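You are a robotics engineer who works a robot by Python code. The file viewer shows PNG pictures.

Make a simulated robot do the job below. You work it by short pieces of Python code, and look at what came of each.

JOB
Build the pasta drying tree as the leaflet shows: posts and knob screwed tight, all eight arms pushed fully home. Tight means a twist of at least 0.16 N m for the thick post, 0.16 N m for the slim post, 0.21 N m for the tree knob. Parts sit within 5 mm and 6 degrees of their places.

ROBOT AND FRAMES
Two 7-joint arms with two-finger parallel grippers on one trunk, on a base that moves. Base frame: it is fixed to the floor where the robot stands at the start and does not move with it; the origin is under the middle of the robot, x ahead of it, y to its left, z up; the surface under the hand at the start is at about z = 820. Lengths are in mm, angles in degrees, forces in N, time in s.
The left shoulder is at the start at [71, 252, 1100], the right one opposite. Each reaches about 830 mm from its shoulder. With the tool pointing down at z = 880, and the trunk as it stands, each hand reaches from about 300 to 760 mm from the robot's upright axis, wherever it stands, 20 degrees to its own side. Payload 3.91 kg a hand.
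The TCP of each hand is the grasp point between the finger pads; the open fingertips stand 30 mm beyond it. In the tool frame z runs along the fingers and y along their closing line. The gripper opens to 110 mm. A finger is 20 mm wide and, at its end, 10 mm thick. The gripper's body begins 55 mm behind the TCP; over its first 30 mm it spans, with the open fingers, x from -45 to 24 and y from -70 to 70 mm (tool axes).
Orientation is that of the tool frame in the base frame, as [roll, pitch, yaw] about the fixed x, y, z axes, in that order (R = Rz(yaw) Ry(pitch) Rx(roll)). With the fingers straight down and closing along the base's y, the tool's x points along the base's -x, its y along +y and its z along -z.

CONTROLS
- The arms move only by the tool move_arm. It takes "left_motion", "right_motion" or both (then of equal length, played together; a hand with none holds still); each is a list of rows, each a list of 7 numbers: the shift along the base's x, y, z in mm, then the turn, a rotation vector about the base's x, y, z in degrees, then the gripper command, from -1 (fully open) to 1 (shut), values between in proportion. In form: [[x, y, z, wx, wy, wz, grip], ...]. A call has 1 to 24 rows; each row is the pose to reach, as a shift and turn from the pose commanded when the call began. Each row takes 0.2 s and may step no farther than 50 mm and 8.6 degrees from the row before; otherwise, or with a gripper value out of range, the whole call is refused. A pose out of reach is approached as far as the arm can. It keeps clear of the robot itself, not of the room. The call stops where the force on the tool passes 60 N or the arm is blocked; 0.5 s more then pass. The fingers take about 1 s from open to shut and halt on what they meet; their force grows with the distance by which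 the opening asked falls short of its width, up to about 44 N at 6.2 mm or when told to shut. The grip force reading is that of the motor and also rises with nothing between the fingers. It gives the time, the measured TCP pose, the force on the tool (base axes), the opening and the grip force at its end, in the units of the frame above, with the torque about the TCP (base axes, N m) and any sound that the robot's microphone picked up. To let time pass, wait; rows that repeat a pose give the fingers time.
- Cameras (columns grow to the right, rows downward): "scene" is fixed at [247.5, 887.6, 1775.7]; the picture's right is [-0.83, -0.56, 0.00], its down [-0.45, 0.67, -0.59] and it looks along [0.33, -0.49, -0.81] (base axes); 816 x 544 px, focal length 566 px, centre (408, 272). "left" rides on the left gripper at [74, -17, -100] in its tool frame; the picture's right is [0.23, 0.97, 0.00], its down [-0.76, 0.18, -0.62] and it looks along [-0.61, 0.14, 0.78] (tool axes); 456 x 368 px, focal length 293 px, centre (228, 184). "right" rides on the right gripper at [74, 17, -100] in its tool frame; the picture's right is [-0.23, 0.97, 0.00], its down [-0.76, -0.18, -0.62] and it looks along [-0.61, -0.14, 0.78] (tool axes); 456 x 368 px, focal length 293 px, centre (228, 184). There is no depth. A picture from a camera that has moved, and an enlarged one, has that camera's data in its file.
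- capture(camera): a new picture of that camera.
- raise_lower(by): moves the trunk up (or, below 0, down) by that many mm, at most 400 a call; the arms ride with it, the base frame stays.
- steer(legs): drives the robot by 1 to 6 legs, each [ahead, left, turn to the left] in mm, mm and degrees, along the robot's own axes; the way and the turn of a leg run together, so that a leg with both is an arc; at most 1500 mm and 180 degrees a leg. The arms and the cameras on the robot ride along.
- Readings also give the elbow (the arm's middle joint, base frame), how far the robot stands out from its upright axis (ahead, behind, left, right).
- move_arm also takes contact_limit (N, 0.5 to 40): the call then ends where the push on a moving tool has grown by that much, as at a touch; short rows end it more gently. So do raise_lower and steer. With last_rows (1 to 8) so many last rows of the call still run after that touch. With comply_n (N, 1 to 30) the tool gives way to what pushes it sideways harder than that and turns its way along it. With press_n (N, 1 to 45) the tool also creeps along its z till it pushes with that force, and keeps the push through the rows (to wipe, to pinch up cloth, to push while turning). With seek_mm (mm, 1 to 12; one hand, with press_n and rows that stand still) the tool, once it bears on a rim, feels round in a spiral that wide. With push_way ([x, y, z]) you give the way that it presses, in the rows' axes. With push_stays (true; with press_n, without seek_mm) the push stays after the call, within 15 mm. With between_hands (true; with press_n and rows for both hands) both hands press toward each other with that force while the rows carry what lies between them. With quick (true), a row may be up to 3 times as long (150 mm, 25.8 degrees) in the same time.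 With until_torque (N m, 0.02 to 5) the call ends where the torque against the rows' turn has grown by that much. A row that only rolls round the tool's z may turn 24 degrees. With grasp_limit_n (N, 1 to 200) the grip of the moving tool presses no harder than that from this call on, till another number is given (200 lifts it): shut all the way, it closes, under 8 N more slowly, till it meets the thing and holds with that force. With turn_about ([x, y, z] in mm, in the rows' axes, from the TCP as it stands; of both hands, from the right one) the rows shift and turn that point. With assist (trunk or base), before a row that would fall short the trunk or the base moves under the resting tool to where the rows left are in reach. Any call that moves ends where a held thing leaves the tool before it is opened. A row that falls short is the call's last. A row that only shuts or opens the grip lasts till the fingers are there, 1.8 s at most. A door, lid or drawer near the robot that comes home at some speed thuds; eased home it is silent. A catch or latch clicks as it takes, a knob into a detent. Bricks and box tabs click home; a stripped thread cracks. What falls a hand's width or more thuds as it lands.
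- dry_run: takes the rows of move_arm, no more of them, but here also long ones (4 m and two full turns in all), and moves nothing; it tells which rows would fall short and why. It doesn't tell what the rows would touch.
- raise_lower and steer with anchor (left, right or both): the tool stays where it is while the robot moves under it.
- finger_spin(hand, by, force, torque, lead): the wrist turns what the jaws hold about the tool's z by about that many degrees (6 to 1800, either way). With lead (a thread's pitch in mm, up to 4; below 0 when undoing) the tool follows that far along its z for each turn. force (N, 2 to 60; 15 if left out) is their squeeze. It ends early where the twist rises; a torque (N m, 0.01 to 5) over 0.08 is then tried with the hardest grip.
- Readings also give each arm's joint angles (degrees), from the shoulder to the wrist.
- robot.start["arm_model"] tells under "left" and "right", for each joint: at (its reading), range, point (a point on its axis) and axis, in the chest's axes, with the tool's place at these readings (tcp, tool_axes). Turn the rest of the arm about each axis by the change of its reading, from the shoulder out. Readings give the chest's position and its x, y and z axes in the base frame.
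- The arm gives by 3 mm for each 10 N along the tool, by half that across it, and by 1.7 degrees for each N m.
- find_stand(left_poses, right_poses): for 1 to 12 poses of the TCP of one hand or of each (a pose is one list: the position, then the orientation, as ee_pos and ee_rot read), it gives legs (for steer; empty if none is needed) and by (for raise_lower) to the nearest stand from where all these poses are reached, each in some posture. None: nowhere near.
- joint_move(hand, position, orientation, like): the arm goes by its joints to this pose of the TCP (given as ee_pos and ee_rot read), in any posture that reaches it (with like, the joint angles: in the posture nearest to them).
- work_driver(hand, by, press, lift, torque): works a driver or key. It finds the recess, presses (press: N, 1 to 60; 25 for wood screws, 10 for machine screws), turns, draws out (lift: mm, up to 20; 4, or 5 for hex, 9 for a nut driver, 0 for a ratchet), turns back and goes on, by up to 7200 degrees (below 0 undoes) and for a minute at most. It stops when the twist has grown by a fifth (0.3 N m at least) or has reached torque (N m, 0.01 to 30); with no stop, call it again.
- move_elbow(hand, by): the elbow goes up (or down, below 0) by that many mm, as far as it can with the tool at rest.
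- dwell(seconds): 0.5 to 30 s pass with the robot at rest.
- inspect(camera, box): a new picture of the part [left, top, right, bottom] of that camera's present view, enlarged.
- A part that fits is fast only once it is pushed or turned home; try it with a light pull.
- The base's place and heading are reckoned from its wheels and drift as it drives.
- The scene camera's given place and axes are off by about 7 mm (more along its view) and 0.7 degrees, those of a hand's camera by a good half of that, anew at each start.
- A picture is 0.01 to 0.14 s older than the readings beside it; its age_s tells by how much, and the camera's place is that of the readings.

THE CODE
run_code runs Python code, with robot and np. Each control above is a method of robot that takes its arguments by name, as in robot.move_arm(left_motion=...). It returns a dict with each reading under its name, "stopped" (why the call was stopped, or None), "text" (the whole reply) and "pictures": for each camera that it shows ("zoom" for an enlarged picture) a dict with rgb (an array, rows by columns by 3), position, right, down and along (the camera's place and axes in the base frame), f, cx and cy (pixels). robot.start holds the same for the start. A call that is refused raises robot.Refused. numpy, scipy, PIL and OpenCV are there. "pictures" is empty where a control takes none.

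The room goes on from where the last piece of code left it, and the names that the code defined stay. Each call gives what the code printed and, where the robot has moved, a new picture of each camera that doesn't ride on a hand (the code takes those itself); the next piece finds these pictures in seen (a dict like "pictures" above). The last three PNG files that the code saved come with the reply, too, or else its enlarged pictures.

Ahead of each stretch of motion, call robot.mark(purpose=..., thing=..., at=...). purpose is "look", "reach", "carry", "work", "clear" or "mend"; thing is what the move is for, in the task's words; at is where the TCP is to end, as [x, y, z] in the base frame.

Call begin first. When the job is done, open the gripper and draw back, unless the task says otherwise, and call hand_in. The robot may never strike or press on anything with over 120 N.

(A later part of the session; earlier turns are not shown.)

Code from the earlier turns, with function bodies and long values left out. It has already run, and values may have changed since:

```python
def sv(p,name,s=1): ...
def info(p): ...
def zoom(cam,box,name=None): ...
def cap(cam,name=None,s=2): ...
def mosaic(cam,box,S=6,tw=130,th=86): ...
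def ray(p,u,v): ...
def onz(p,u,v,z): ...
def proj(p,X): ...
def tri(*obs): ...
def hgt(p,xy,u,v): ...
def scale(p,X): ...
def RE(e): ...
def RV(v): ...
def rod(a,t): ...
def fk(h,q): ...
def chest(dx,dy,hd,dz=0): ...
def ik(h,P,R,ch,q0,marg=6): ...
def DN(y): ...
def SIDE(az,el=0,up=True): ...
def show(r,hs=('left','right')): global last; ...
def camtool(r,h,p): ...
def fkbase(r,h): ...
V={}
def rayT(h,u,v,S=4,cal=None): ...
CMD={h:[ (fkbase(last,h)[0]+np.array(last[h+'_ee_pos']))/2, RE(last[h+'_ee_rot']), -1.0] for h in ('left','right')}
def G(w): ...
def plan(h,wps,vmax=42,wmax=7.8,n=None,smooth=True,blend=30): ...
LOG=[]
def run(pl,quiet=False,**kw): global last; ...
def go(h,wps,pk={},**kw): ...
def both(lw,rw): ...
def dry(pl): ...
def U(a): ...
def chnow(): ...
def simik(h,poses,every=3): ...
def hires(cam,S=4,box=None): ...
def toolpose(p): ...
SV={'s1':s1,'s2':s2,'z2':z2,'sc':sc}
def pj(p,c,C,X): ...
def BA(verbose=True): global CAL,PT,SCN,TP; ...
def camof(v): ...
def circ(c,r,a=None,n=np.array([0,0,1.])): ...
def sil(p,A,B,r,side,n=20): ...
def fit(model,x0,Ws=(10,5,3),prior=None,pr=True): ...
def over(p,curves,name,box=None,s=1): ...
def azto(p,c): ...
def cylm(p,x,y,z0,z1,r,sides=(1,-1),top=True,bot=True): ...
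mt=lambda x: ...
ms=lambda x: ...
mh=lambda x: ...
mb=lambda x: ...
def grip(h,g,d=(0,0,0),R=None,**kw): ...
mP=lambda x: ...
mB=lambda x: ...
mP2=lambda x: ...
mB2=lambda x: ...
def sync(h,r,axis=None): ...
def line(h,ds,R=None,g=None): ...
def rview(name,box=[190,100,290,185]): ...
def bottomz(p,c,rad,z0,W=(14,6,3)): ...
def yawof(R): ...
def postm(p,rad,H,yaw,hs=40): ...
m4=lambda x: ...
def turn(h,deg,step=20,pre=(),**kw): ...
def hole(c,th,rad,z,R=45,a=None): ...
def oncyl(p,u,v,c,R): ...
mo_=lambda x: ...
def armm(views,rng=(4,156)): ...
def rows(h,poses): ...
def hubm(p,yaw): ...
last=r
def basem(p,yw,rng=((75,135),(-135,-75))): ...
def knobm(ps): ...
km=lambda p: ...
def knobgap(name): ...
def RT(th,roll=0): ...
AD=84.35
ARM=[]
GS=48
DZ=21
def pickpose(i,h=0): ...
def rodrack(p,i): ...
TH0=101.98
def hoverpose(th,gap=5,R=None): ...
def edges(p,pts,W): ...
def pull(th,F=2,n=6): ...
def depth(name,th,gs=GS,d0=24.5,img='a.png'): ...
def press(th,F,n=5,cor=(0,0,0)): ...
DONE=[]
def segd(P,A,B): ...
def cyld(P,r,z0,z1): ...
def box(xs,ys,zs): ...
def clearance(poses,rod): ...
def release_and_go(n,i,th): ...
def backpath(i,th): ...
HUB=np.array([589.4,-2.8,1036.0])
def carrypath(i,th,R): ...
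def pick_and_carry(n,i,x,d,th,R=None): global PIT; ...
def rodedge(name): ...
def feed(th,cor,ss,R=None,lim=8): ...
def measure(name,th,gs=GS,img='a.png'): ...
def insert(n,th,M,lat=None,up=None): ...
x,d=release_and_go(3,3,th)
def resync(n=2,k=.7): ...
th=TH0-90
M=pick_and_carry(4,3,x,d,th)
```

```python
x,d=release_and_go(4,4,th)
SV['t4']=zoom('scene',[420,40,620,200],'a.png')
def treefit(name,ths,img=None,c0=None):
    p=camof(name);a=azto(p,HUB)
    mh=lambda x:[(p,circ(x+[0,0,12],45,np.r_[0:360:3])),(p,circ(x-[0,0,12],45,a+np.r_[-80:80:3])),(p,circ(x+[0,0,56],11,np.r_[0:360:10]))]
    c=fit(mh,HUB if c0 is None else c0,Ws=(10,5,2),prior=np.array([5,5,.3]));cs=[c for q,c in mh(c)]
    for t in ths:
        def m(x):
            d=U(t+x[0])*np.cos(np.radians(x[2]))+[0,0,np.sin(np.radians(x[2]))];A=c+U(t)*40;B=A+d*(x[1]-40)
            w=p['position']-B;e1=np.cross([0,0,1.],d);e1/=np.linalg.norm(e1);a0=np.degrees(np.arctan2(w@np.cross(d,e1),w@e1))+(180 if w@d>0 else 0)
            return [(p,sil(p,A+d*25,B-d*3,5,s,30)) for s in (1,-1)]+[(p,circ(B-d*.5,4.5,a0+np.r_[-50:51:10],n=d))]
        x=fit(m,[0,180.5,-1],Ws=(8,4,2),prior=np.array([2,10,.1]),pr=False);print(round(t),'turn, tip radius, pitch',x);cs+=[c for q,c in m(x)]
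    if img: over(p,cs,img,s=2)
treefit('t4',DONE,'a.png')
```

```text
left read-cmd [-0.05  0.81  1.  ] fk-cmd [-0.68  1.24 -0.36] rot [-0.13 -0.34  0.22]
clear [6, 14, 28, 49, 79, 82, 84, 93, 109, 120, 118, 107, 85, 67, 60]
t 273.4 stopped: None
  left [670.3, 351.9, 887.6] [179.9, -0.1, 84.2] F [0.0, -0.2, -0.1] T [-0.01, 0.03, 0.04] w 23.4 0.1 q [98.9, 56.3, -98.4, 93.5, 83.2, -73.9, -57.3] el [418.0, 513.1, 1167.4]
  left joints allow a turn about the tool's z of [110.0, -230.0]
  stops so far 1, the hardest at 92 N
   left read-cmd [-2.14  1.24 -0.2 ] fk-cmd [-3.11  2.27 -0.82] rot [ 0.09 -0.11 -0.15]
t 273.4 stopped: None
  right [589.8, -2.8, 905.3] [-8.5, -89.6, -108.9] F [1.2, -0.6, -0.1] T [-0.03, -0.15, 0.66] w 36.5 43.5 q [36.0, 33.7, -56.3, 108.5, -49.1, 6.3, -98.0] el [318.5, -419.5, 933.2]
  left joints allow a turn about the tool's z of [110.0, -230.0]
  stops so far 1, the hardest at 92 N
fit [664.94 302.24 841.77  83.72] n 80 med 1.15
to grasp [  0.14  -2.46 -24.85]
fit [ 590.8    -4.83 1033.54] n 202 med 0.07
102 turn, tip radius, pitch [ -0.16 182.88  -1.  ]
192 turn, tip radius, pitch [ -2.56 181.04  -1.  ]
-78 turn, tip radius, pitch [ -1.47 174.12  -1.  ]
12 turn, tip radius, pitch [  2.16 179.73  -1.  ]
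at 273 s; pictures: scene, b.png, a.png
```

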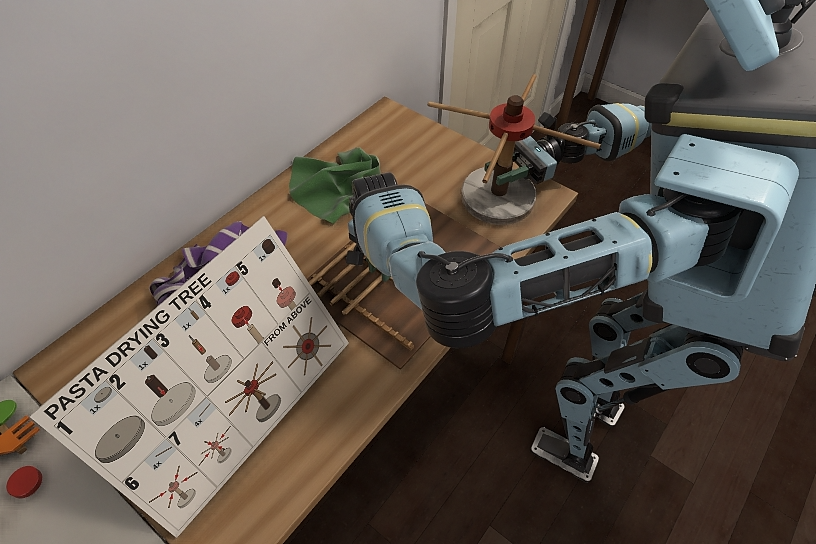

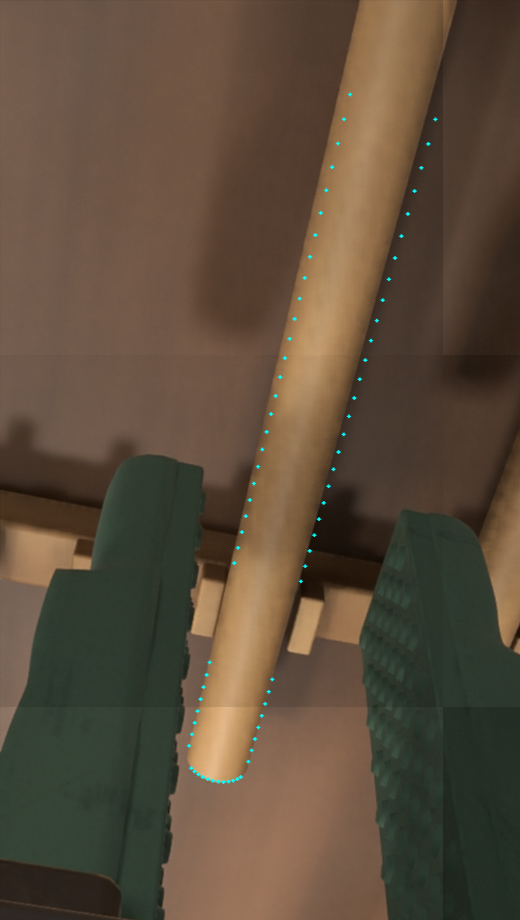

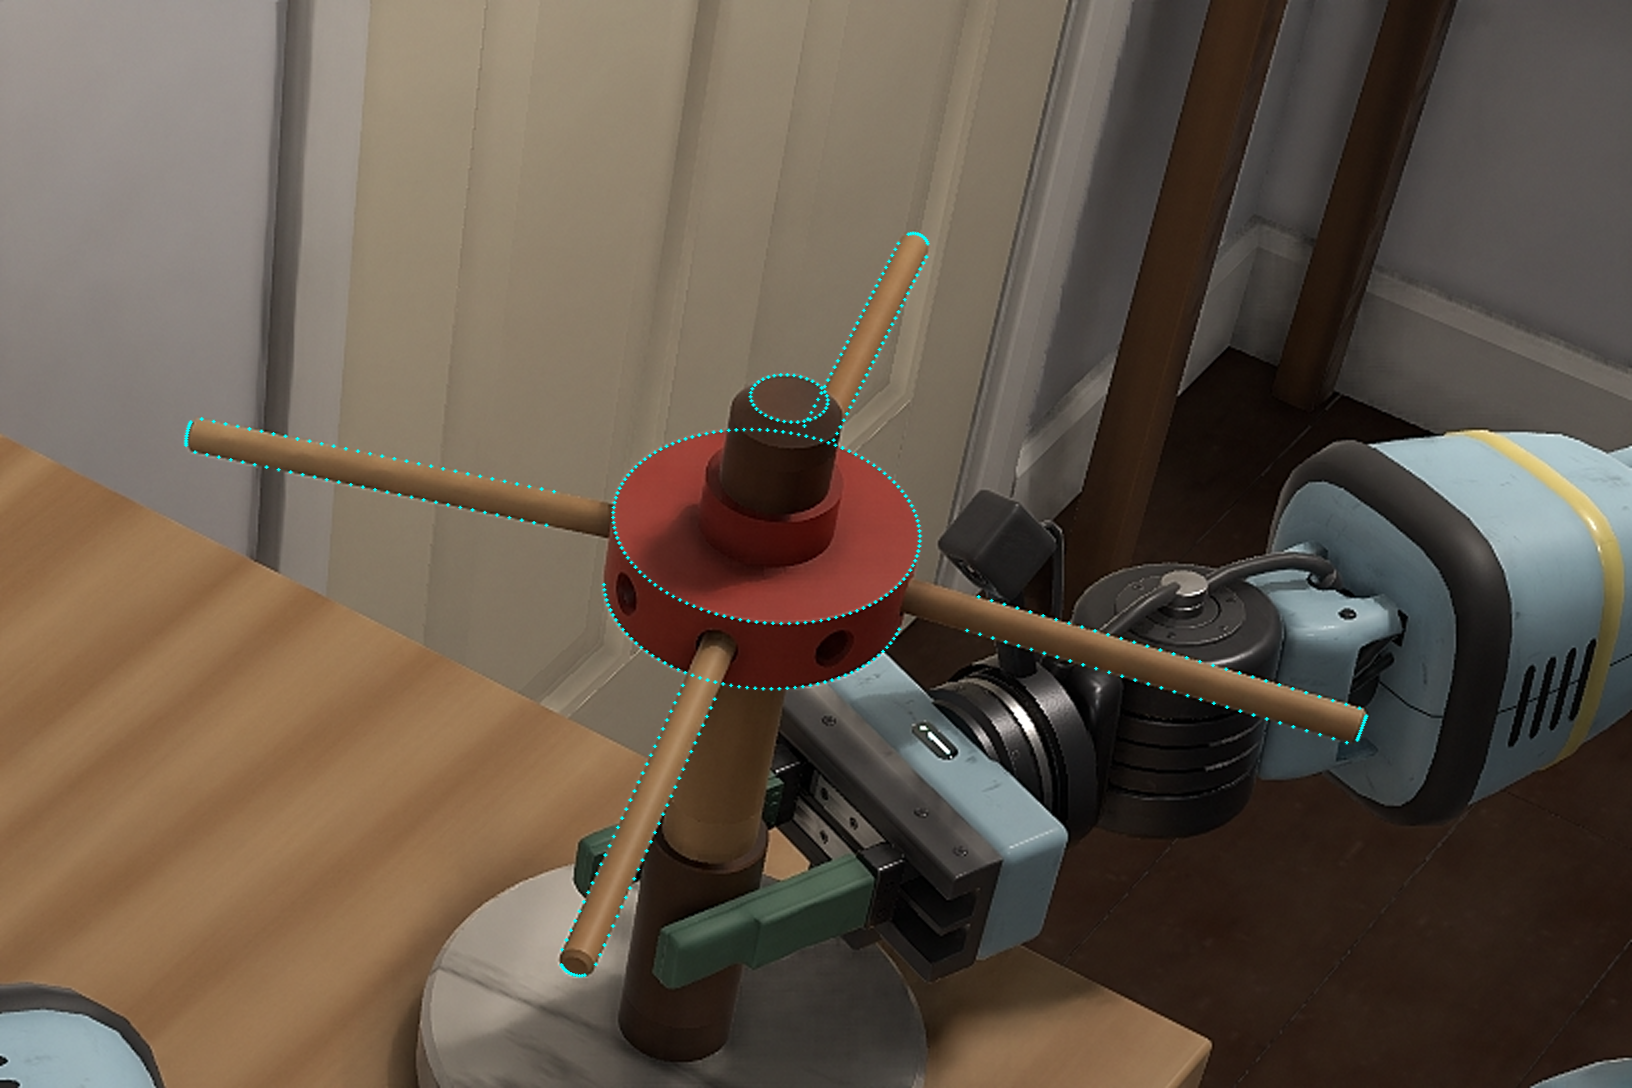

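```python
print(last['text'])
robot.mark(purpose='work',thing='thick post',at=[589.8,-2.8,905.3])
r=robot.move_arm(right_motion=[[0,0,0,0,0,0,1]]*2,grasp_limit_n=4);show(r)
def rodrack(p,i):
    def m(x):
        A=np.array(x[:3]);d=U(x[3])
        return [(p,sil(p,A+d*a,A+d*b,5,s,n)) for s in (1,-1) for a,b,n in ((3,20,8),(38,100,25))]+[(p,circ(A+d*1.2,5,np.r_[35:146:10],n=d))]
    best=None
    for dx in (0,-1.5,1.5,-3,3):
        x=fit(m,[*(ARM[i]+[dx,-.5,.3]),AD],Ws=(14,6,3),prior=np.array([9,9,.25,1]),pr=False)
        sc_=0
        for q,c in m(x):
            e,n,ok=edges(q,c,4);sc_+=(ok&(np.linalg.norm(e-proj(q,c),axis=1)<1)).sum()
        if best is None or sc_>best[0]: best=(sc_,x)
    print('rod fit',best);x=best[1];return x,[c for q,c in m(x)]
V['A']=hires('left',box=[160,0,290,230]);p=camof('A');x,cs=rodrack(p,4);over(p,cs,'b.png')
d=x[:3]+U(x[3])*GS+[0,0,DZ]-p['P'];print(d)
treefit('t1',DONE[:1]);treefit('t2',DONE[:2]);treefit('t3',DONE[:3])
```

```text
t: 273.4
left_ee_pos: [670.3, 351.9, 887.6]
left_ee_rot: [179.9, -0.1, 84.2]
left_ft_force: [0.0, -0.2, -0.1]
left_ft_torque: [-0.01, 0.03, 0.04]
left_grip_width: 23.4
left_grasp_force: 0.1
left_joint angles: [98.9, 56.3, -98.4, 93.5, 83.2, -73.9, -57.3]
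left_elbow: [418.0, 513.1, 1167.4]
right_ee_pos: [589.8, -2.8, 905.3]
right_ee_rot: [-8.5, -89.6, -108.9]
right_ft_force: [1.2, -0.6, -0.1]
right_ft_torque: [-0.03, -0.15, 0.66]
right_grip_width: 36.5
right_grasp_force: 43.5
right_joint angles: [36.0, 33.7, -56.3, 108.5, -49.1, 6.3, -98.0]
right_elbow: [318.5, -419.5, 933.2]
left joints allow a turn about the tool's z of: [110.0, -230.0]
trunk travel left (down, up): [-462.0, 52.0]
robot x, y, heading: [170.6, 0.8, 0.3]
stands out: [554.0, 280.0, 583.0, 492.0]
chest position: [195.6, 0.5, 1211.7]
chest axes: [[0.9474, -0.0006, -0.3201], [0.0006, 1.0, 0.0], [0.3201, -0.0002, 0.9474]]
stops so far: 1, the hardest at 92 N
t 273.8 stopped: None
  left [670.2, 351.5, 887.9] [179.8, -0.1, 84.2] F [-0.5, 0.3, -0.1] T [0.0, -0.01, -0.02] w 23.4 0.1 q [98.9, 56.3, -98.4, 93.5, 83.2, -73.9, -57.2] el [418.0, 513.1, 1167.4]
  right [589.9, -2.7, 905.3] [-7.5, -89.7, -110.0] F [-2.5, -1.8, -0.1] T [0.0, 0.03, 0.16] w 37.0 7.9 q [36.1, 33.7, -56.4, 108.5, -49.2, 6.0, -98.0] el [318.5, -419.5, 933.2]
  left_mean force [-0.32, -0.06, -0.14]
  right_mean force [-1.19, -1.28, -0.12]
  right joints allow a turn about the tool's z of [360.0, -100.0]
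  stops so far 1, the hardest at 92 N
rod fit (np.int64(72), array([665.13, 302.79, 842.2 ,  84.57]))
[ -0.27  -1.53 -24.66]
fit [ 590.81   -4.69 1033.61] n 202 med 0.05
102 turn, tip radius, pitch [  0.14 183.    -1.  ]
fit [ 590.8    -4.55 1033.76] n 202 med 0.05
102 turn, tip radius, pitch [  0.04 182.93  -1.  ]
192 turn, tip radius, pitch [ -2.35 181.16  -1.  ]
fit [ 590.73   -4.71 1033.61] n 203 med 0.04
102 turn, tip radius, pitch [ -0.05 182.93  -1.  ]
192 turn, tip radius, pitch [ -2.51 181.04  -1.  ]
-78 turn, tip radius, pitch [ -1.33 174.16  -1.  ]
at 274 s; pictures: scene, b.png
```

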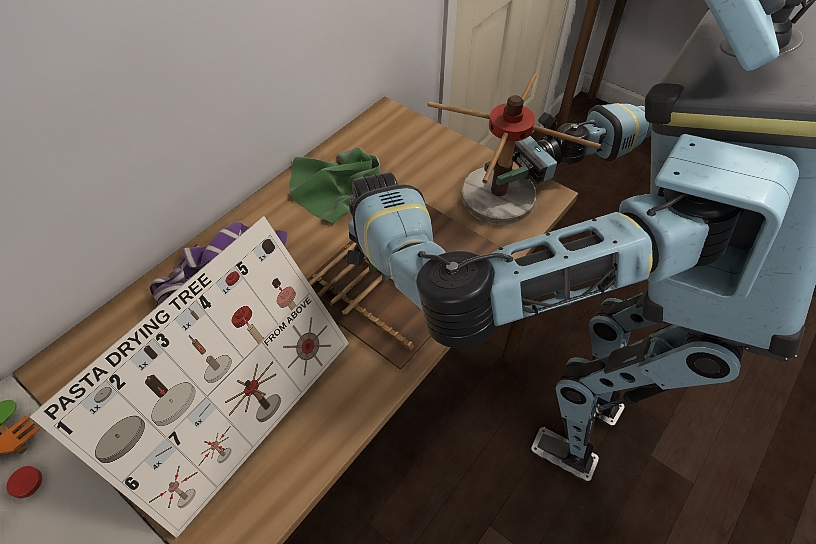

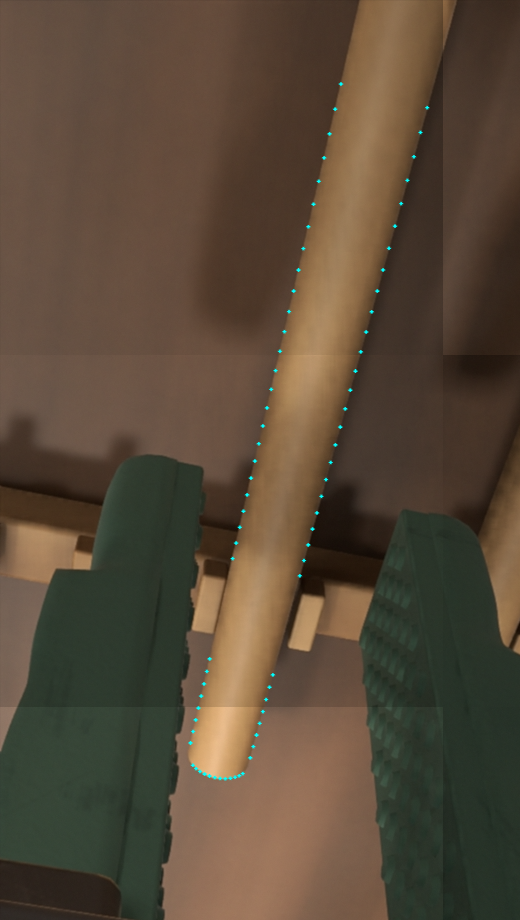

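```python
TH0=101.6;th=TH0+135
robot.mark(purpose='reach',thing='arm 5',at=[float(v) for v in pickpose(4)])
def carrypath(i,th,R):
    p0=CMD['left'][0];zt=1144
    gate=np.array([p0[0]*.7+HUB[0]*.3,290,1095]);Y=lambda k:DN(AD+(th-AD)*k)
    w=[(p0+[0,0,55],None,None),(gate,Y(.25),None)]
    H=hoverpose(th,5,R)
    if abs(th-75)>125: w+=[(np.r_[(HUB+U(130)*100)[:2],1132],Y(.55),None),(np.r_[(H+U(th)*3)[:2],1112],R,None)]
    elif abs(th-75)>60: w+=[(np.r_[(HUB+U(th+(AD-th)*.45)*130)[:2],1108],Y(.65),None),(np.r_[(H+U(th)*5)[:2],1102],R,None)]
    else: w+=[(np.r_[(H+U(th)*12)[:2],1100],R,None)]
    return w+[(H,None,None)]
M=pick_and_carry(5,4,x,d,th)
```

```text
left read-cmd [-1.17  0.77  0.36] fk-cmd [-2.86  0.98 -0.49] rot [ 0.07 -0.31  0.03]
t 275.8 stopped: None
  left [669.3, 350.1, 863.9] [179.7, -0.1, 84.6] F [-0.1, -0.9, 0.2] T [-0.03, 0.0, 0.03] w 8.3 44.2 q [96.2, 55.2, -98.7, 91.8, 81.7, -71.3, -56.8] el [421.5, 509.0, 1155.7]
  left_mean force [0.46, -0.04, -0.21]
  right_mean force [-2.97, -1.23, -0.12]
  left joints allow a turn about the tool's z of [110.0, -230.0]
  stops so far 1, the hardest at 92 N
   left read-cmd [-2.87  0.97  0.76] fk-cmd [-3.2   2.46 -0.36] rot [ 0.07 -0.31  0.03]
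clear [36, 36, 42, 71, 95, 98, 113, 84, 55, 44, 45, 51, 48, 35, 23, 13, 5, 3, 0, 0, 9, 21, 6, 5]
Traceback (most recent call last):
  File "code72", line 12, in <module>
    M=pick_and_carry(5,4,x,d,th)
  File "code60", line 20, in pick_and_carry
    pp=plan('left',carrypath(i,th,R),blend=14);c=clearance(pp,True);print('clear',c);assert min(c)>=4
                                                                                            ^^^^^^^^^
AssertionError
at 276 s; pictures: scene
```

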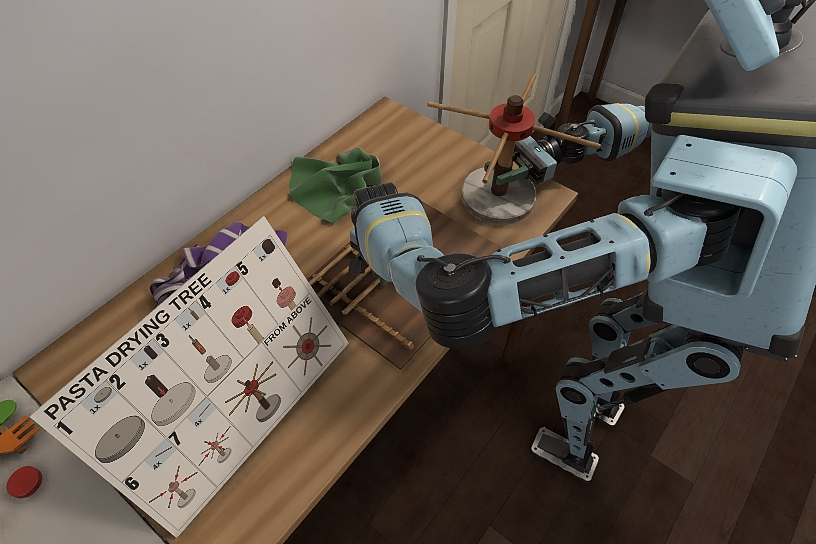

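```python
def carrypath(i,th,R):
    p0=CMD['left'][0]
    gate=np.array([p0[0]*.7+HUB[0]*.3,290,1095]);Y=lambda k:DN(AD+(th-AD)*k)
    w=[(p0+[0,0,55],None,None),(gate,Y(.25),None)]
    H=hoverpose(th,5,R)
    if abs(th-75)>125: w+=[(np.r_[(HUB+U(165)*105)[:2],1125],Y(.68),None),(np.r_[(H+U(th)*3)[:2],1108],R,None)]
    elif abs(th-75)>60: w+=[(np.r_[(HUB+U(th+(AD-th)*.45)*130)[:2],1108],Y(.65),None),(np.r_[(H+U(th)*5)[:2],1102],R,None)]
    else: w+=[(np.r_[(H+U(th)*12)[:2],1100],R,None)]
    return w+[(H,None,None)]
def carry(n,i,th,R=None):
    R=DN(th) if R is None else R
    robot.mark(purpose='carry',thing='arm %d'%n,at=[float(v) for v in hoverpose(th,5,R)])
    pp=plan('left',carrypath(i,th,R),blend=14);c=clearance(pp,True);print('clear',c);assert min(c)>=4 and min(c[:-2])>=12
    t=robot.dry_run(left_motion=rows('left',pp[::-1][::2][::-1]))['text'];print(t);assert 'every row' in t
    r=run({'left':pp});show(r,('right',));assert not r['stopped']
    V['C']=hires('left',box=[0,0,330,250]);return measure('C',th)
M=carry(5,4,th)
```

```text
clear [36, 35, 42, 70, 95, 98, 112, 90, 61, 40, 37, 39, 43, 49, 41, 37, 27, 19, 15, 15, 18, 24, 6, 5]
every row is in reach
t 281.0 stopped: None
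  left [533.0, -82.9, 1056.6] [179.8, -0.1, -123.4] F [0.1, -0.3, 0.7] T [0.0, -0.02, -0.03] w 8.3 44.0 q [125.9, -0.1, -99.5, 98.5, 106.2, -78.3, 152.1] el [535.5, 222.0, 1299.1]
  left joints allow a turn about the tool's z of [320.0, -20.0]
  stops so far 1, the hardest at 92 N
   left read-cmd [-2.45  1.72  0.2 ] fk-cmd [-3.17  2.13 -0.85] rot [ 0.03  0.22 -0.  ]
t 281.0 stopped: None
  right [590.1, -2.4, 905.4] [-5.7, -89.6, -111.8] F [-2.0, -1.7, -0.2] T [0.01, 0.01, -0.02] w 37.2 5.2 q [36.1, 33.7, -56.4, 108.4, -49.2, 6.1, -97.9] el [318.5, -419.5, 933.2]
  left joints allow a turn about the tool's z of [320.0, -20.0]
  stops so far 1, the hardest at 92 N
fit [20.8  -0.01] n 78 med 0.28
fit [588.8   -1.35 843.06] n 139 med 0.39
fit [ 589.96   -1.5  1035.18] n 36 med 0.24
rod dir err (lat,up deg) [0.01 0.06]
tip-hole (radial,lateral,up): by base [ 5.87 -1.56  0.25] by hub [ 6.38 -2.61  0.03] by pose [ 4.99 -2.85 -0.19]
at 281 s; pictures: scene, a.png
```

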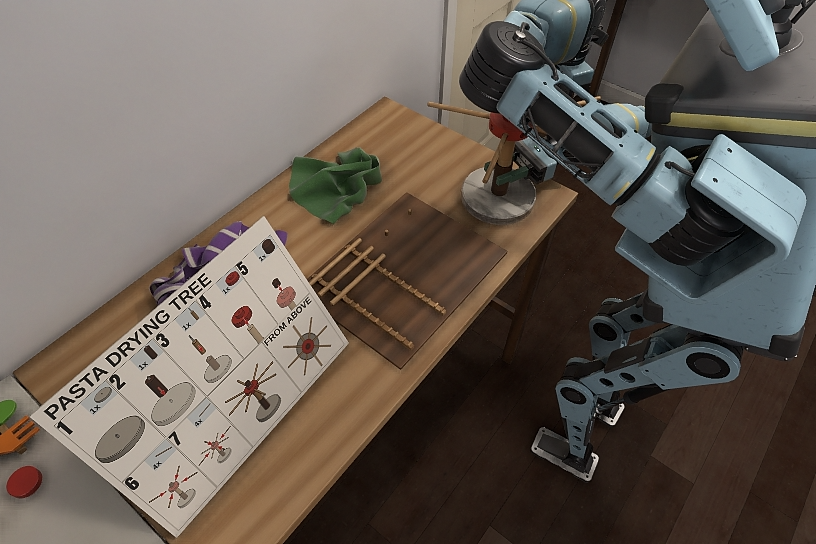

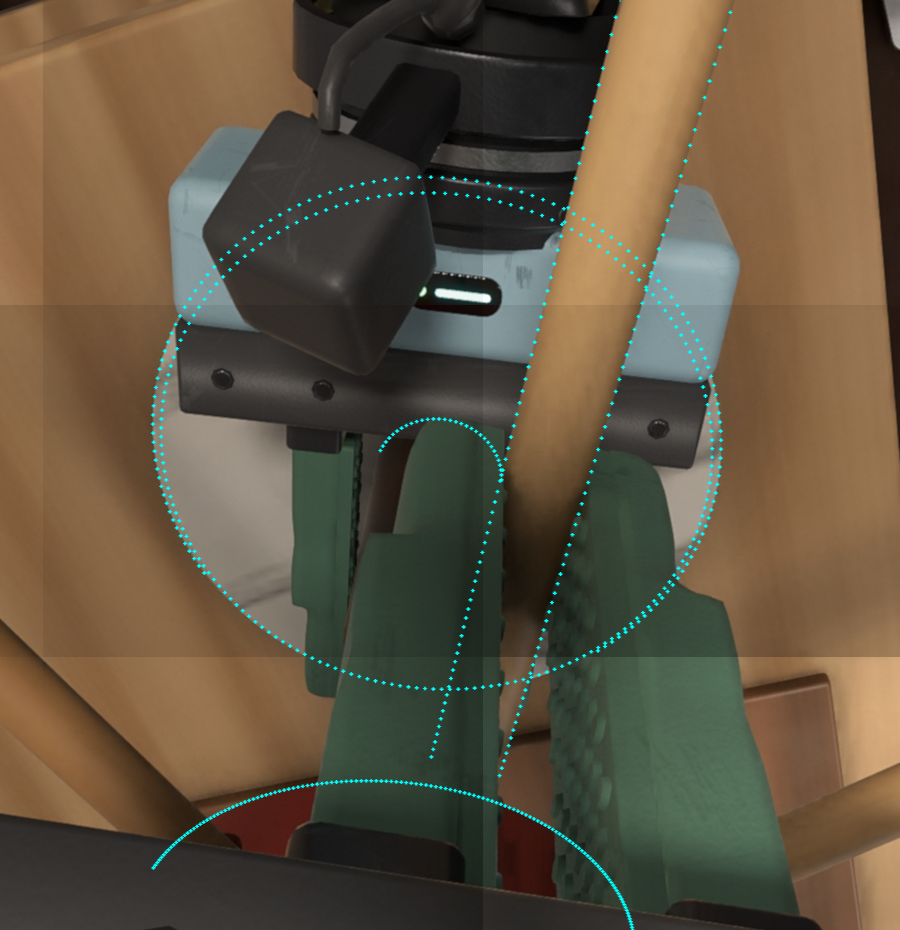

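```python
def feed(th,cor,ss,R=None,lim=5):
    r=run({'left':line('left',[np.array(cor)-U(th)*s for s in ss],R=R)},contact_limit=lim,quiet=True)
    B=np.array([U(th),U(th+90),[0,0,1]]);F=B@r['left_ft_force'];print('F',F,'T',B@r['left_ft_torque'])
    if r['stopped']: sync('left',r,U(th));depth('E',th,d0=45+GS-(CMD['left'][0]+CMD['left'][1][:,2]*DZ-HUB)@U(th)-1);return None
    k=np.where(np.abs(F)>1.2,F*.13,0)
    r=press(th,5,n=4,cor=B[1]*k[1]+B[2]*k[2])
    return depth('E',th),float(U(th)@r['left_ft_force'])
res=insert(5,th,M)
```

```text
cor 2.446632852430905 -0.03481588491490584
   left read-cmd [-1.75  0.31  1.33] fk-cmd [-1.79 -0.67 -0.04] rot [ 0.03  0.22 -0.  ]
F [-0.09 -0.78 -0.2 ] T [-0.05 -0.02  0.03]
t 283.8 stopped: None
  left [552.9, -59.1, 1056.5] [179.8, -0.5, -123.4] F [-2.0, -2.4, -0.1] T [-0.04, 0.04, 0.01] w 8.3 43.8 q [125.6, 4.1, -100.5, 99.2, 106.1, -78.2, 148.5] el [535.2, 245.8, 1299.6]
  right [590.2, -2.3, 905.4] [-5.7, -89.7, -111.8] F [-1.0, -0.2, -0.3] T [-0.01, -0.04, 0.07] w 37.2 5.5 q [35.9, 33.4, -56.2, 108.1, -49.2, 6.4, -98.1] el [315.9, -417.2, 935.6]
  left_mean force [-1.39, -2.54, -0.09]
  right_mean force [-1.79, 0.14, 0.2]
  left joints allow a turn about the tool's z of [320.0, -40.0]
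  stops so far 1, the hardest at 92 N
force (radial,lat,up) [ 3.1  -0.35 -0.1 ] depth by pose 24.79800367890344
depth by camera 23.94 hub lat,up,turn [ 0.08 -0.2  -0.11]
at 284 s; pictures: scene, a.png
```

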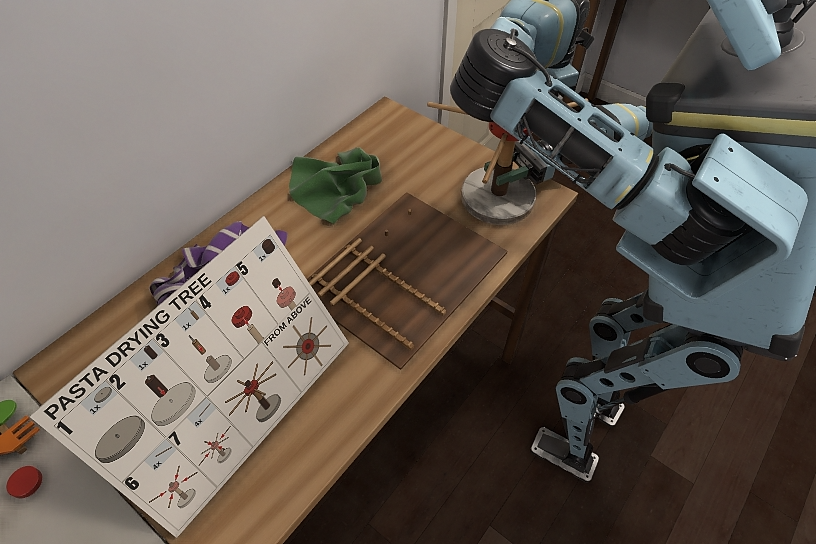

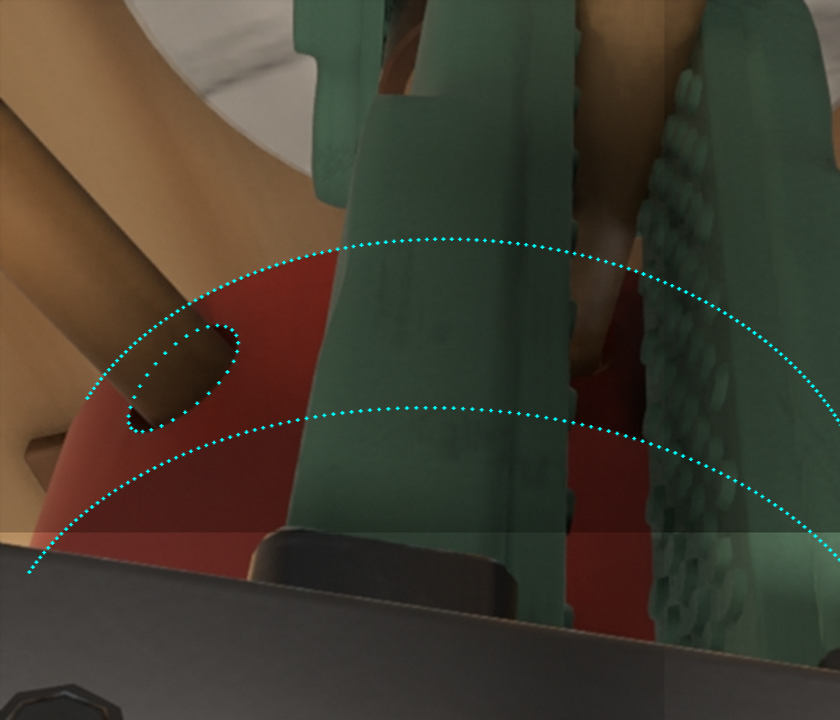

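```python
CMD['left'][0]=CMD['left'][0]+[-1.3,.9,0]
x,d=release_and_go(5,5,th)
def pick(x,d):
    assert np.linalg.norm(d[:2])<3.5 and -28<d[2]<-20
    r=run({'left':line('left',[[d[0],d[1],d[2]*k] for k in (.3,.75,1)],R=DN(x[3]))},contact_limit=12,quiet=True);assert not r['stopped']
    r=grip('left',1);assert 7<r['left_grip_width']<11
    global PIT
    PIT=np.degrees(RE(r['left_ee_rot'])[2,0])
SV['t5']=zoom('scene',[420,40,620,200],'c.png')
pick(x,d);th=TH0-135;HUB[:2]=[589.6,-2.4]
M=carry(6,5,th)
```

```text
left read-cmd [ 0.4   2.79 -0.27] fk-cmd [-0.1   1.27 -0.1 ] rot [-0.08  0.06  0.  ]
clear [6, 16, 29, 23, 22, 22, 22, 22, 37, 64, 70, 74, 80, 89, 107, 125, 114, 109, 110, 95, 65, 50, 47]
t 289.4 stopped: None
  left [707.3, 351.1, 888.8] [179.9, -0.1, 84.5] F [0.1, 0.8, -1.2] T [0.01, 0.0, 0.01] w 23.5 0.1 q [98.9, 50.5, -97.8, 83.0, 85.6, -74.2, -61.8] el [446.2, 493.6, 1165.2]
  left joints allow a turn about the tool's z of [110.0, -230.0]
  stops so far 1, the hardest at 92 N
   left read-cmd [1.42 3.64 1.  ] fk-cmd [ 1.61  1.84 -0.33] rot [ 0.09 -0.11  0.15]
t 289.4 stopped: None
  right [590.2, -2.3, 905.4] [-3.9, -89.7, -113.8] F [-1.2, -0.1, 0.3] T [-0.03, -0.09, 0.09] w 37.2 5.1 q [35.8, 33.5, -56.2, 108.2, -49.2, 6.4, -98.1] el [319.2, -417.3, 934.6]
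  left joints allow a turn about the tool's z of [110.0, -230.0]
  stops so far 1, the hardest at 92 N
rod fit (np.int64(59), array([698.82, 298.96, 843.86,  84.48]))
to grasp [ -4.55  -3.52 -23.15]
Traceback (most recent call last):
  File "code75", line 10, in <module>
    pick(x,d);th=TH0-135;HUB[:2]=[589.6,-2.4]
    ~~~~^^^^^
  File "code75", line 4, in pick
    assert np.linalg.norm(d[:2])<3.5 and -28<d[2]<-20
           ^^^^^^^^^^^^^^^^^^^^^^^^^^^^^^^^^^^^^^^^^^
AssertionError
at 289 s; pictures: scene, b.png, c.png
```

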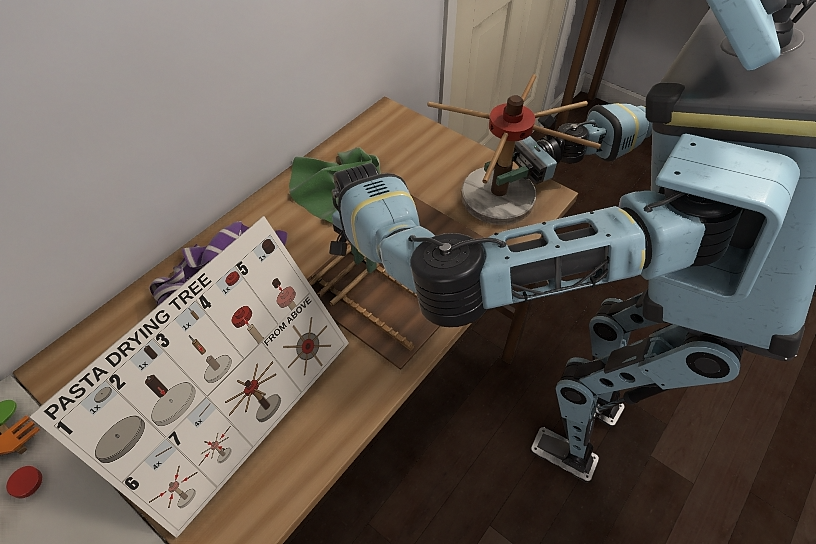

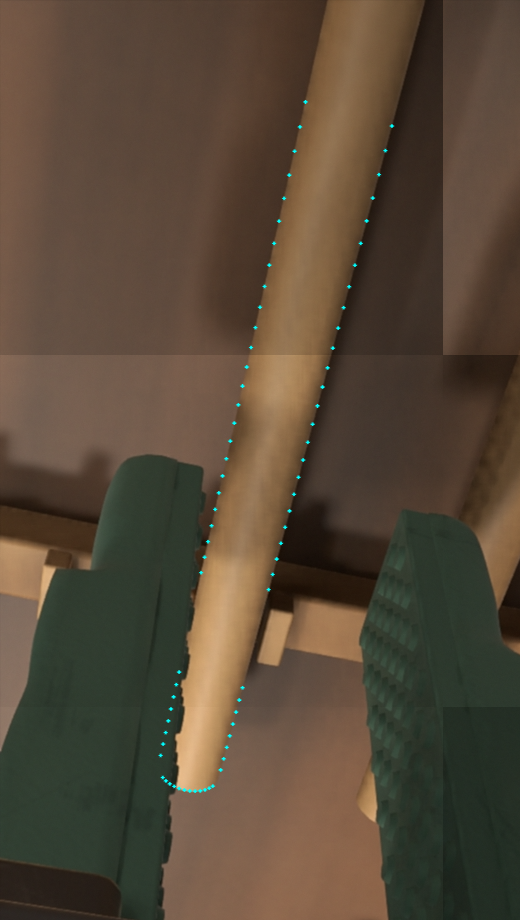

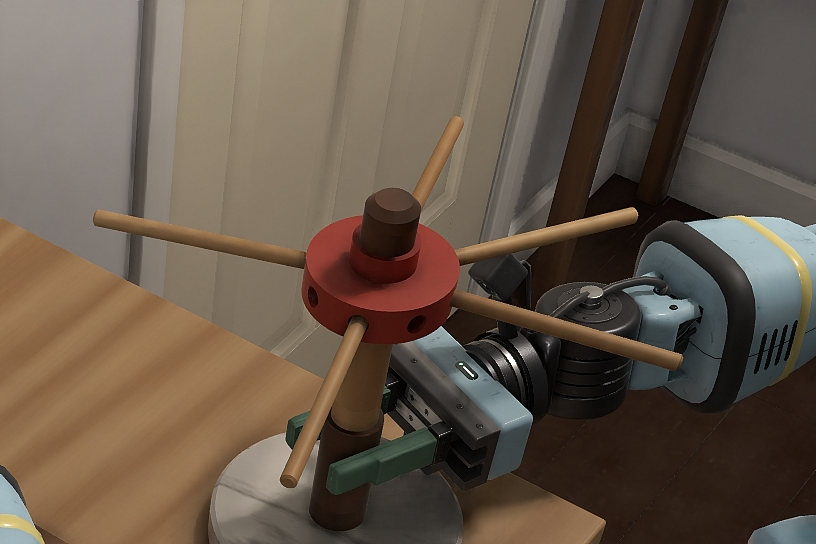

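```python
CMD['left'][0]=CMD['left'][0]+[.8,2.0,0]
def pick(x,d):
    assert np.linalg.norm(d[:2])<7 and -28<d[2]<-20
    r=run({'left':line('left',[[d[0],d[1],d[2]*k] for k in (.25,.7,1)],R=DN(x[3]))},contact_limit=12,quiet=True);assert not r['stopped']
    r=grip('left',1);assert 7<r['left_grip_width']<11
    global PIT
    PIT=np.degrees(RE(r['left_ee_rot'])[2,0])
pick(x,d-[0,0,.5]);th=TH0-135;HUB[:2]=[589.6,-2.4]
M=carry(6,5,th)
```

```text
left read-cmd [-0.23  0.17 -0.25] fk-cmd [-0.37 -0.68 -0.54] rot [ 0.09 -0.11  0.02]
t 291.4 stopped: None
  left [701.9, 346.0, 864.0] [179.9, -0.1, 84.5] F [0.4, 0.4, -0.2] T [-0.03, 0.01, -0.03] w 8.6 44.1 q [96.4, 49.9, -98.2, 82.9, 84.0, -71.9, -60.9] el [445.3, 485.5, 1154.2]
  left_mean force [0.45, 0.1, -0.06]
  right_mean force [-1.87, -0.31, 0.24]
  left joints allow a turn about the tool's z of [110.0, -230.0]
  stops so far 1, the hardest at 92 N
   left read-cmd [-0.23  0.07 -0.15] fk-cmd [-0.37 -0.84 -0.54] rot [ 0.09 -0.11  0.02]
clear [47, 40, 42, 54, 71, 90, 106, 94, 91, 89, 72, 44, 37, 37, 35, 31, 30, 29, 7, 5]
every row is in reach
t 295.9 stopped: None
  left [671.3, -56.4, 1055.5] [179.9, -0.2, -33.5] F [0.2, 0.2, 0.5] T [0.01, -0.02, -0.02] w 8.6 44.6 q [112.4, 0.9, -88.9, 72.6, 93.4, -92.2, -141.6] el [547.3, 226.0, 1233.5]
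  left joints allow a turn about the tool's z of [30.0, -320.0]
  stops so far 1, the hardest at 92 N
   left read-cmd [-0.12 -0.05 -0.9 ] fk-cmd [ 0.19 -1.29  0.54] rot [-0.19 -0.11 -0.1 ]
t 295.9 stopped: None
  right [589.9, -1.7, 905.7] [-6.3, -89.7, -111.4] F [-1.7, -0.4, -0.4] T [-0.02, 0.01, 0.08] w 37.2 5.5 q [35.6, 33.3, -56.0, 107.9, -49.2, 6.6, -98.2] el [315.6, -414.9, 933.7]
  left joints allow a turn about the tool's z of [30.0, -320.0]
  stops so far 1, the hardest at 92 N
fit [21.36 -0.03] n 79 med 0.24
fit [589.92  -2.85 842.47] n 180 med 0.25
fit [ 589.74   -2.82 1034.88] n 36 med 0.2
rod dir err (lat,up deg) [-0.06  0.09]
tip-hole (radial,lateral,up): by base [ 4.95  0.05 -0.11] by hub [ 5.12  0.12 -0.62] by pose [ 5.47 -0.16 -1.14]
at 296 s; pictures: scene, a.png
```

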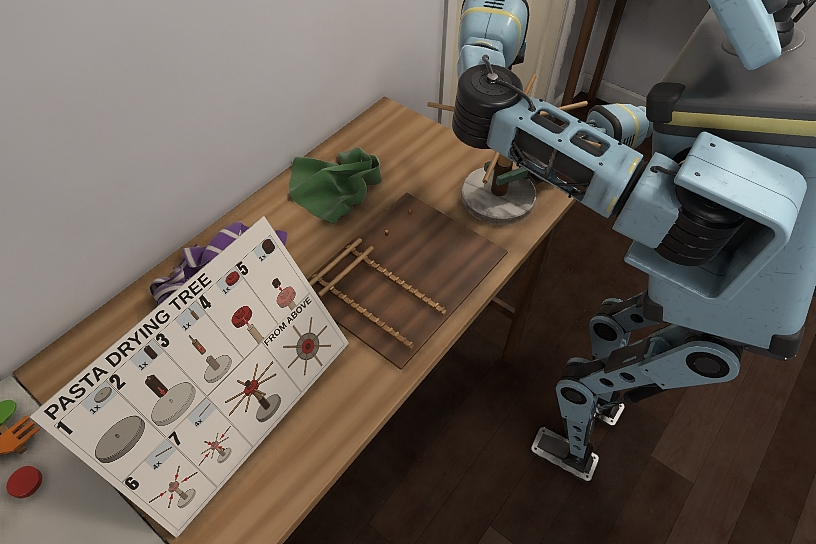

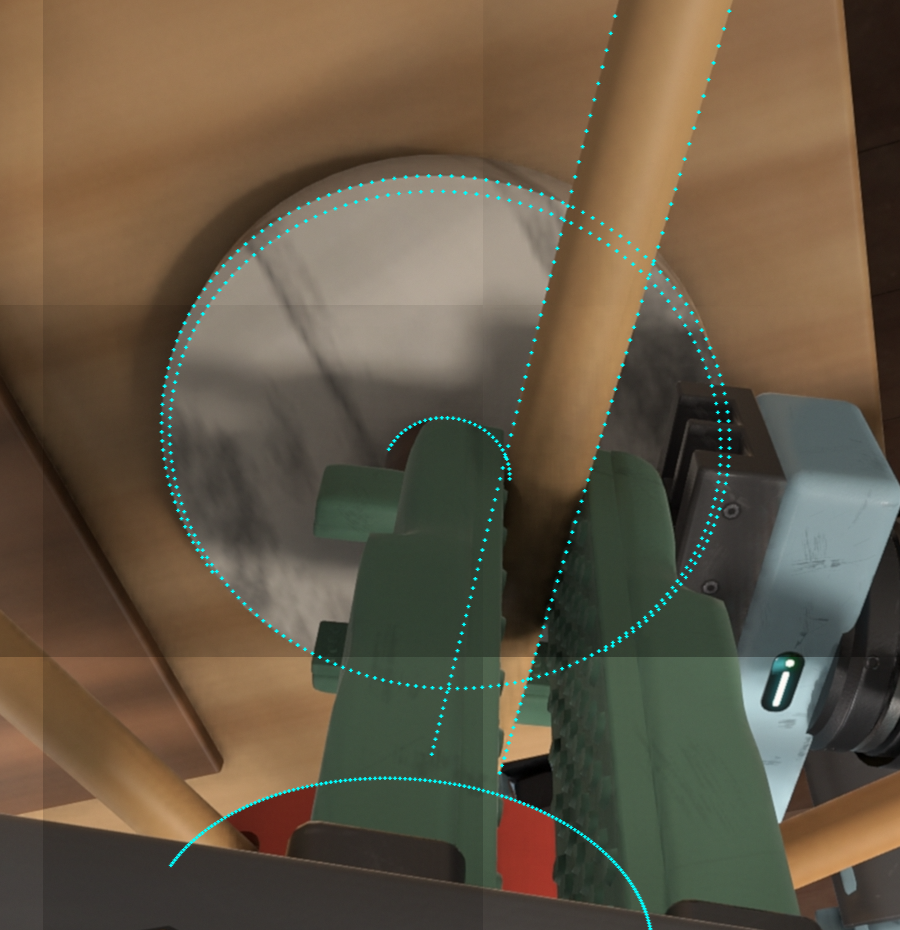

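```python
res=insert(6,th,M,up=.45)
```

```text
cor -0.04832406084206904 0.45
   left read-cmd [ 1.   -0.17  0.35] fk-cmd [ 0.26 -1.09  1.37] rot [-0.28 -0.06 -0.  ]
F [ 1.14 -0.09 -0.5 ] T [-0.01  0.02  0.03]
t 298.7 stopped: None
  left [646.2, -38.6, 1058.1] [179.8, -0.2, -33.4] F [1.6, -3.8, 2.3] T [-0.07, 0.02, 0.05] w 8.6 43.5 q [112.2, 5.7, -88.2, 82.7, 93.4, -92.4, -136.2] el [546.4, 256.1, 1232.6]
  right [589.9, -1.6, 905.7] [-0.3, -89.7, -117.2] F [-0.7, 3.5, -1.4] T [-0.03, -0.06, 0.06] w 37.2 5.4 q [35.6, 33.3, -56.0, 107.9, -49.3, 6.6, -98.2] el [316.0, -415.3, 933.8]
  left_mean force [0.25, -1.98, -0.05]
  right_mean force [-1.68, 0.48, 0.04]
  left joints allow a turn about the tool's z of [30.0, -310.0]
  stops so far 1, the hardest at 92 N
force (radial,lat,up) [ 3.43 -2.29  2.3 ] depth by pose 25.364322807499747
depth by camera 24.75 hub lat,up,turn [-0.23 -1.03 -0.25]
at 299 s; pictures: scene, a.png
```

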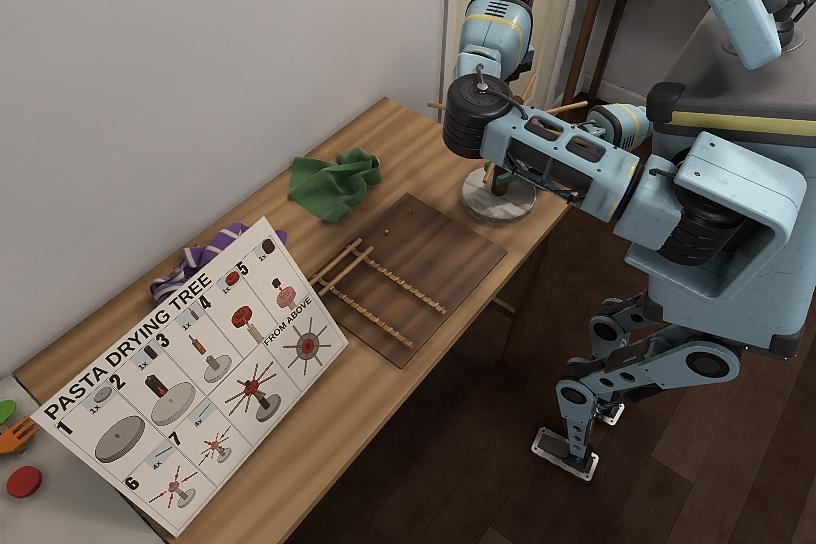

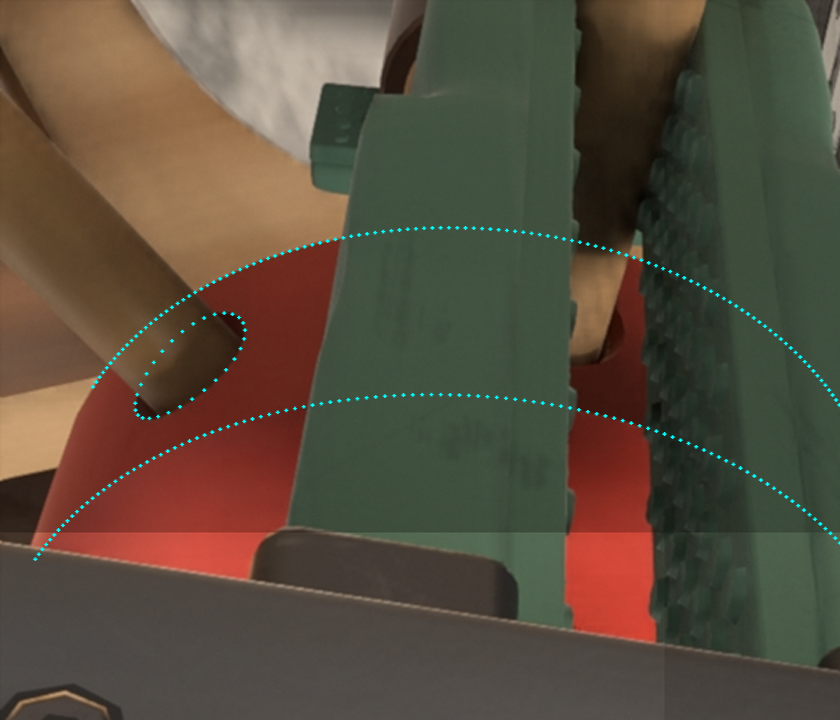

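```python
for i in (6,7): ARM[i]=ARM[i]+[-1.8,-.5,.6]
x,d=release_and_go(6,6,th)
SV['t6']=zoom('scene',[420,40,620,200],'c.png')
pick(x,d);resync(3);th=TH0+45
M=carry(7,6,th)
```

```text
left read-cmd [-0.04  1.47  1.25] fk-cmd [ 0.56 -0.    1.88] rot [-0.28 -0.06 -0.  ]
clear [7, 16, 28, 23, 22, 22, 25, 50, 77, 86, 100, 123, 148, 123, 94, 71, 51, 46, 46]
t 304.0 stopped: None
  left [736.5, 346.0, 887.0] [-179.9, -0.1, 84.5] F [-0.1, -0.1, -0.2] T [-0.03, 0.01, 0.0] w 23.7 0.0 q [98.1, 45.4, -96.0, 74.5, 86.3, -75.4, -65.5] el [463.8, 469.0, 1155.7]
  left joints allow a turn about the tool's z of [100.0, -240.0]
  stops so far 1, the hardest at 92 N
   left read-cmd [-0.99  2.25 -1.4 ] fk-cmd [-0.96  2.07 -1.79] rot [0.11 0.09 0.15]
t 304.0 stopped: None
  right [589.9, -1.8, 905.8] [-1.8, -89.7, -115.7] F [-2.4, 1.6, 0.8] T [0.02, 0.01, 0.03] w 37.2 5.4 q [35.8, 33.5, -56.2, 108.1, -49.2, 6.4, -98.0] el [315.3, -416.2, 933.5]
  left joints allow a turn about the tool's z of [100.0, -240.0]
  stops so far 1, the hardest at 92 N
rod fit (np.int64(69), array([731.59, 296.7 , 842.67,  84.54]))
to grasp [ -0.49  -1.44 -23.23]
   left read-cmd [-1.8   1.59 -0.77] fk-cmd [-1.4   1.26 -1.22] rot [ 0.11  0.09 -0.04]
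t 305.9 stopped: None
  left [735.4, 343.9, 864.5] [-179.9, -0.1, 84.5] F [0.2, -0.1, -0.1] T [-0.01, 0.01, -0.01] w 8.3 43.7 q [95.7, 44.5, -96.0, 73.0, 85.3, -73.1, -65.7] el [465.0, 461.0, 1149.4]
  left_mean force [0.35, -0.18, 0.31]
  right_mean force [-2.33, 1.94, -0.25]
  left joints allow a turn about the tool's z of [100.0, -240.0]
  stops so far 1, the hardest at 92 N
   left read-cmd [-1.6   1.59 -0.67] fk-cmd [-1.17  2.13 -1.08] rot [ 0.11  0.09 -0.04]
resync [-0.92  1.27 -0.81]
clear [46, 48, 48, 53, 69, 96, 129, 96, 62, 37, 33, 35, 36, 36, 31, 7, 4]
every row is in reach
t 309.6 stopped: None
  left [507.5, 51.1, 1057.5] [-180.0, -0.2, 146.7] F [0.7, -0.4, -0.4] T [-0.01, 0.02, 0.02] w 8.3 43.7 q [119.3, 24.0, -93.0, 123.2, 99.2, -85.9, 65.4] el [526.0, 357.1, 1264.3]
  left joints allow a turn about the tool's z of [230.0, -110.0]
  stops so far 1, the hardest at 92 N
   left read-cmd [-0.28 -0.45  1.1 ] fk-cmd [ 0.89  0.38 -0.57] rot [0.11 0.17 0.1 ]
t 309.6 stopped: None
  right [589.9, -1.9, 905.8] [-4.0, -89.8, -113.7] F [-2.5, 2.6, 0.2] T [0.02, -0.04, 0.07] w 37.2 5.6 q [35.8, 33.5, -56.1, 108.2, -49.3, 6.4, -98.0] el [315.3, -416.2, 933.5]
  left joints allow a turn about the tool's z of [230.0, -110.0]
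  stops so far 1, the hardest at 92 N
fit [22.28 -0.04] n 79 med 0.2
fit [590.06  -1.84 843.71] n 182 med 0.28
fit [ 590.94   -2.97 1035.51] n 33 med 0.03
rod dir err (lat,up deg) [0.13 0.09]
tip-hole (radial,lateral,up): by base [ 4.42  0.03 -1.37] by hub [ 5.77 -0.43 -1.27] by pose [ 4.34 -0.69 -1.16]
at 310 s; pictures: scene, b.png, c.png, a.png
```

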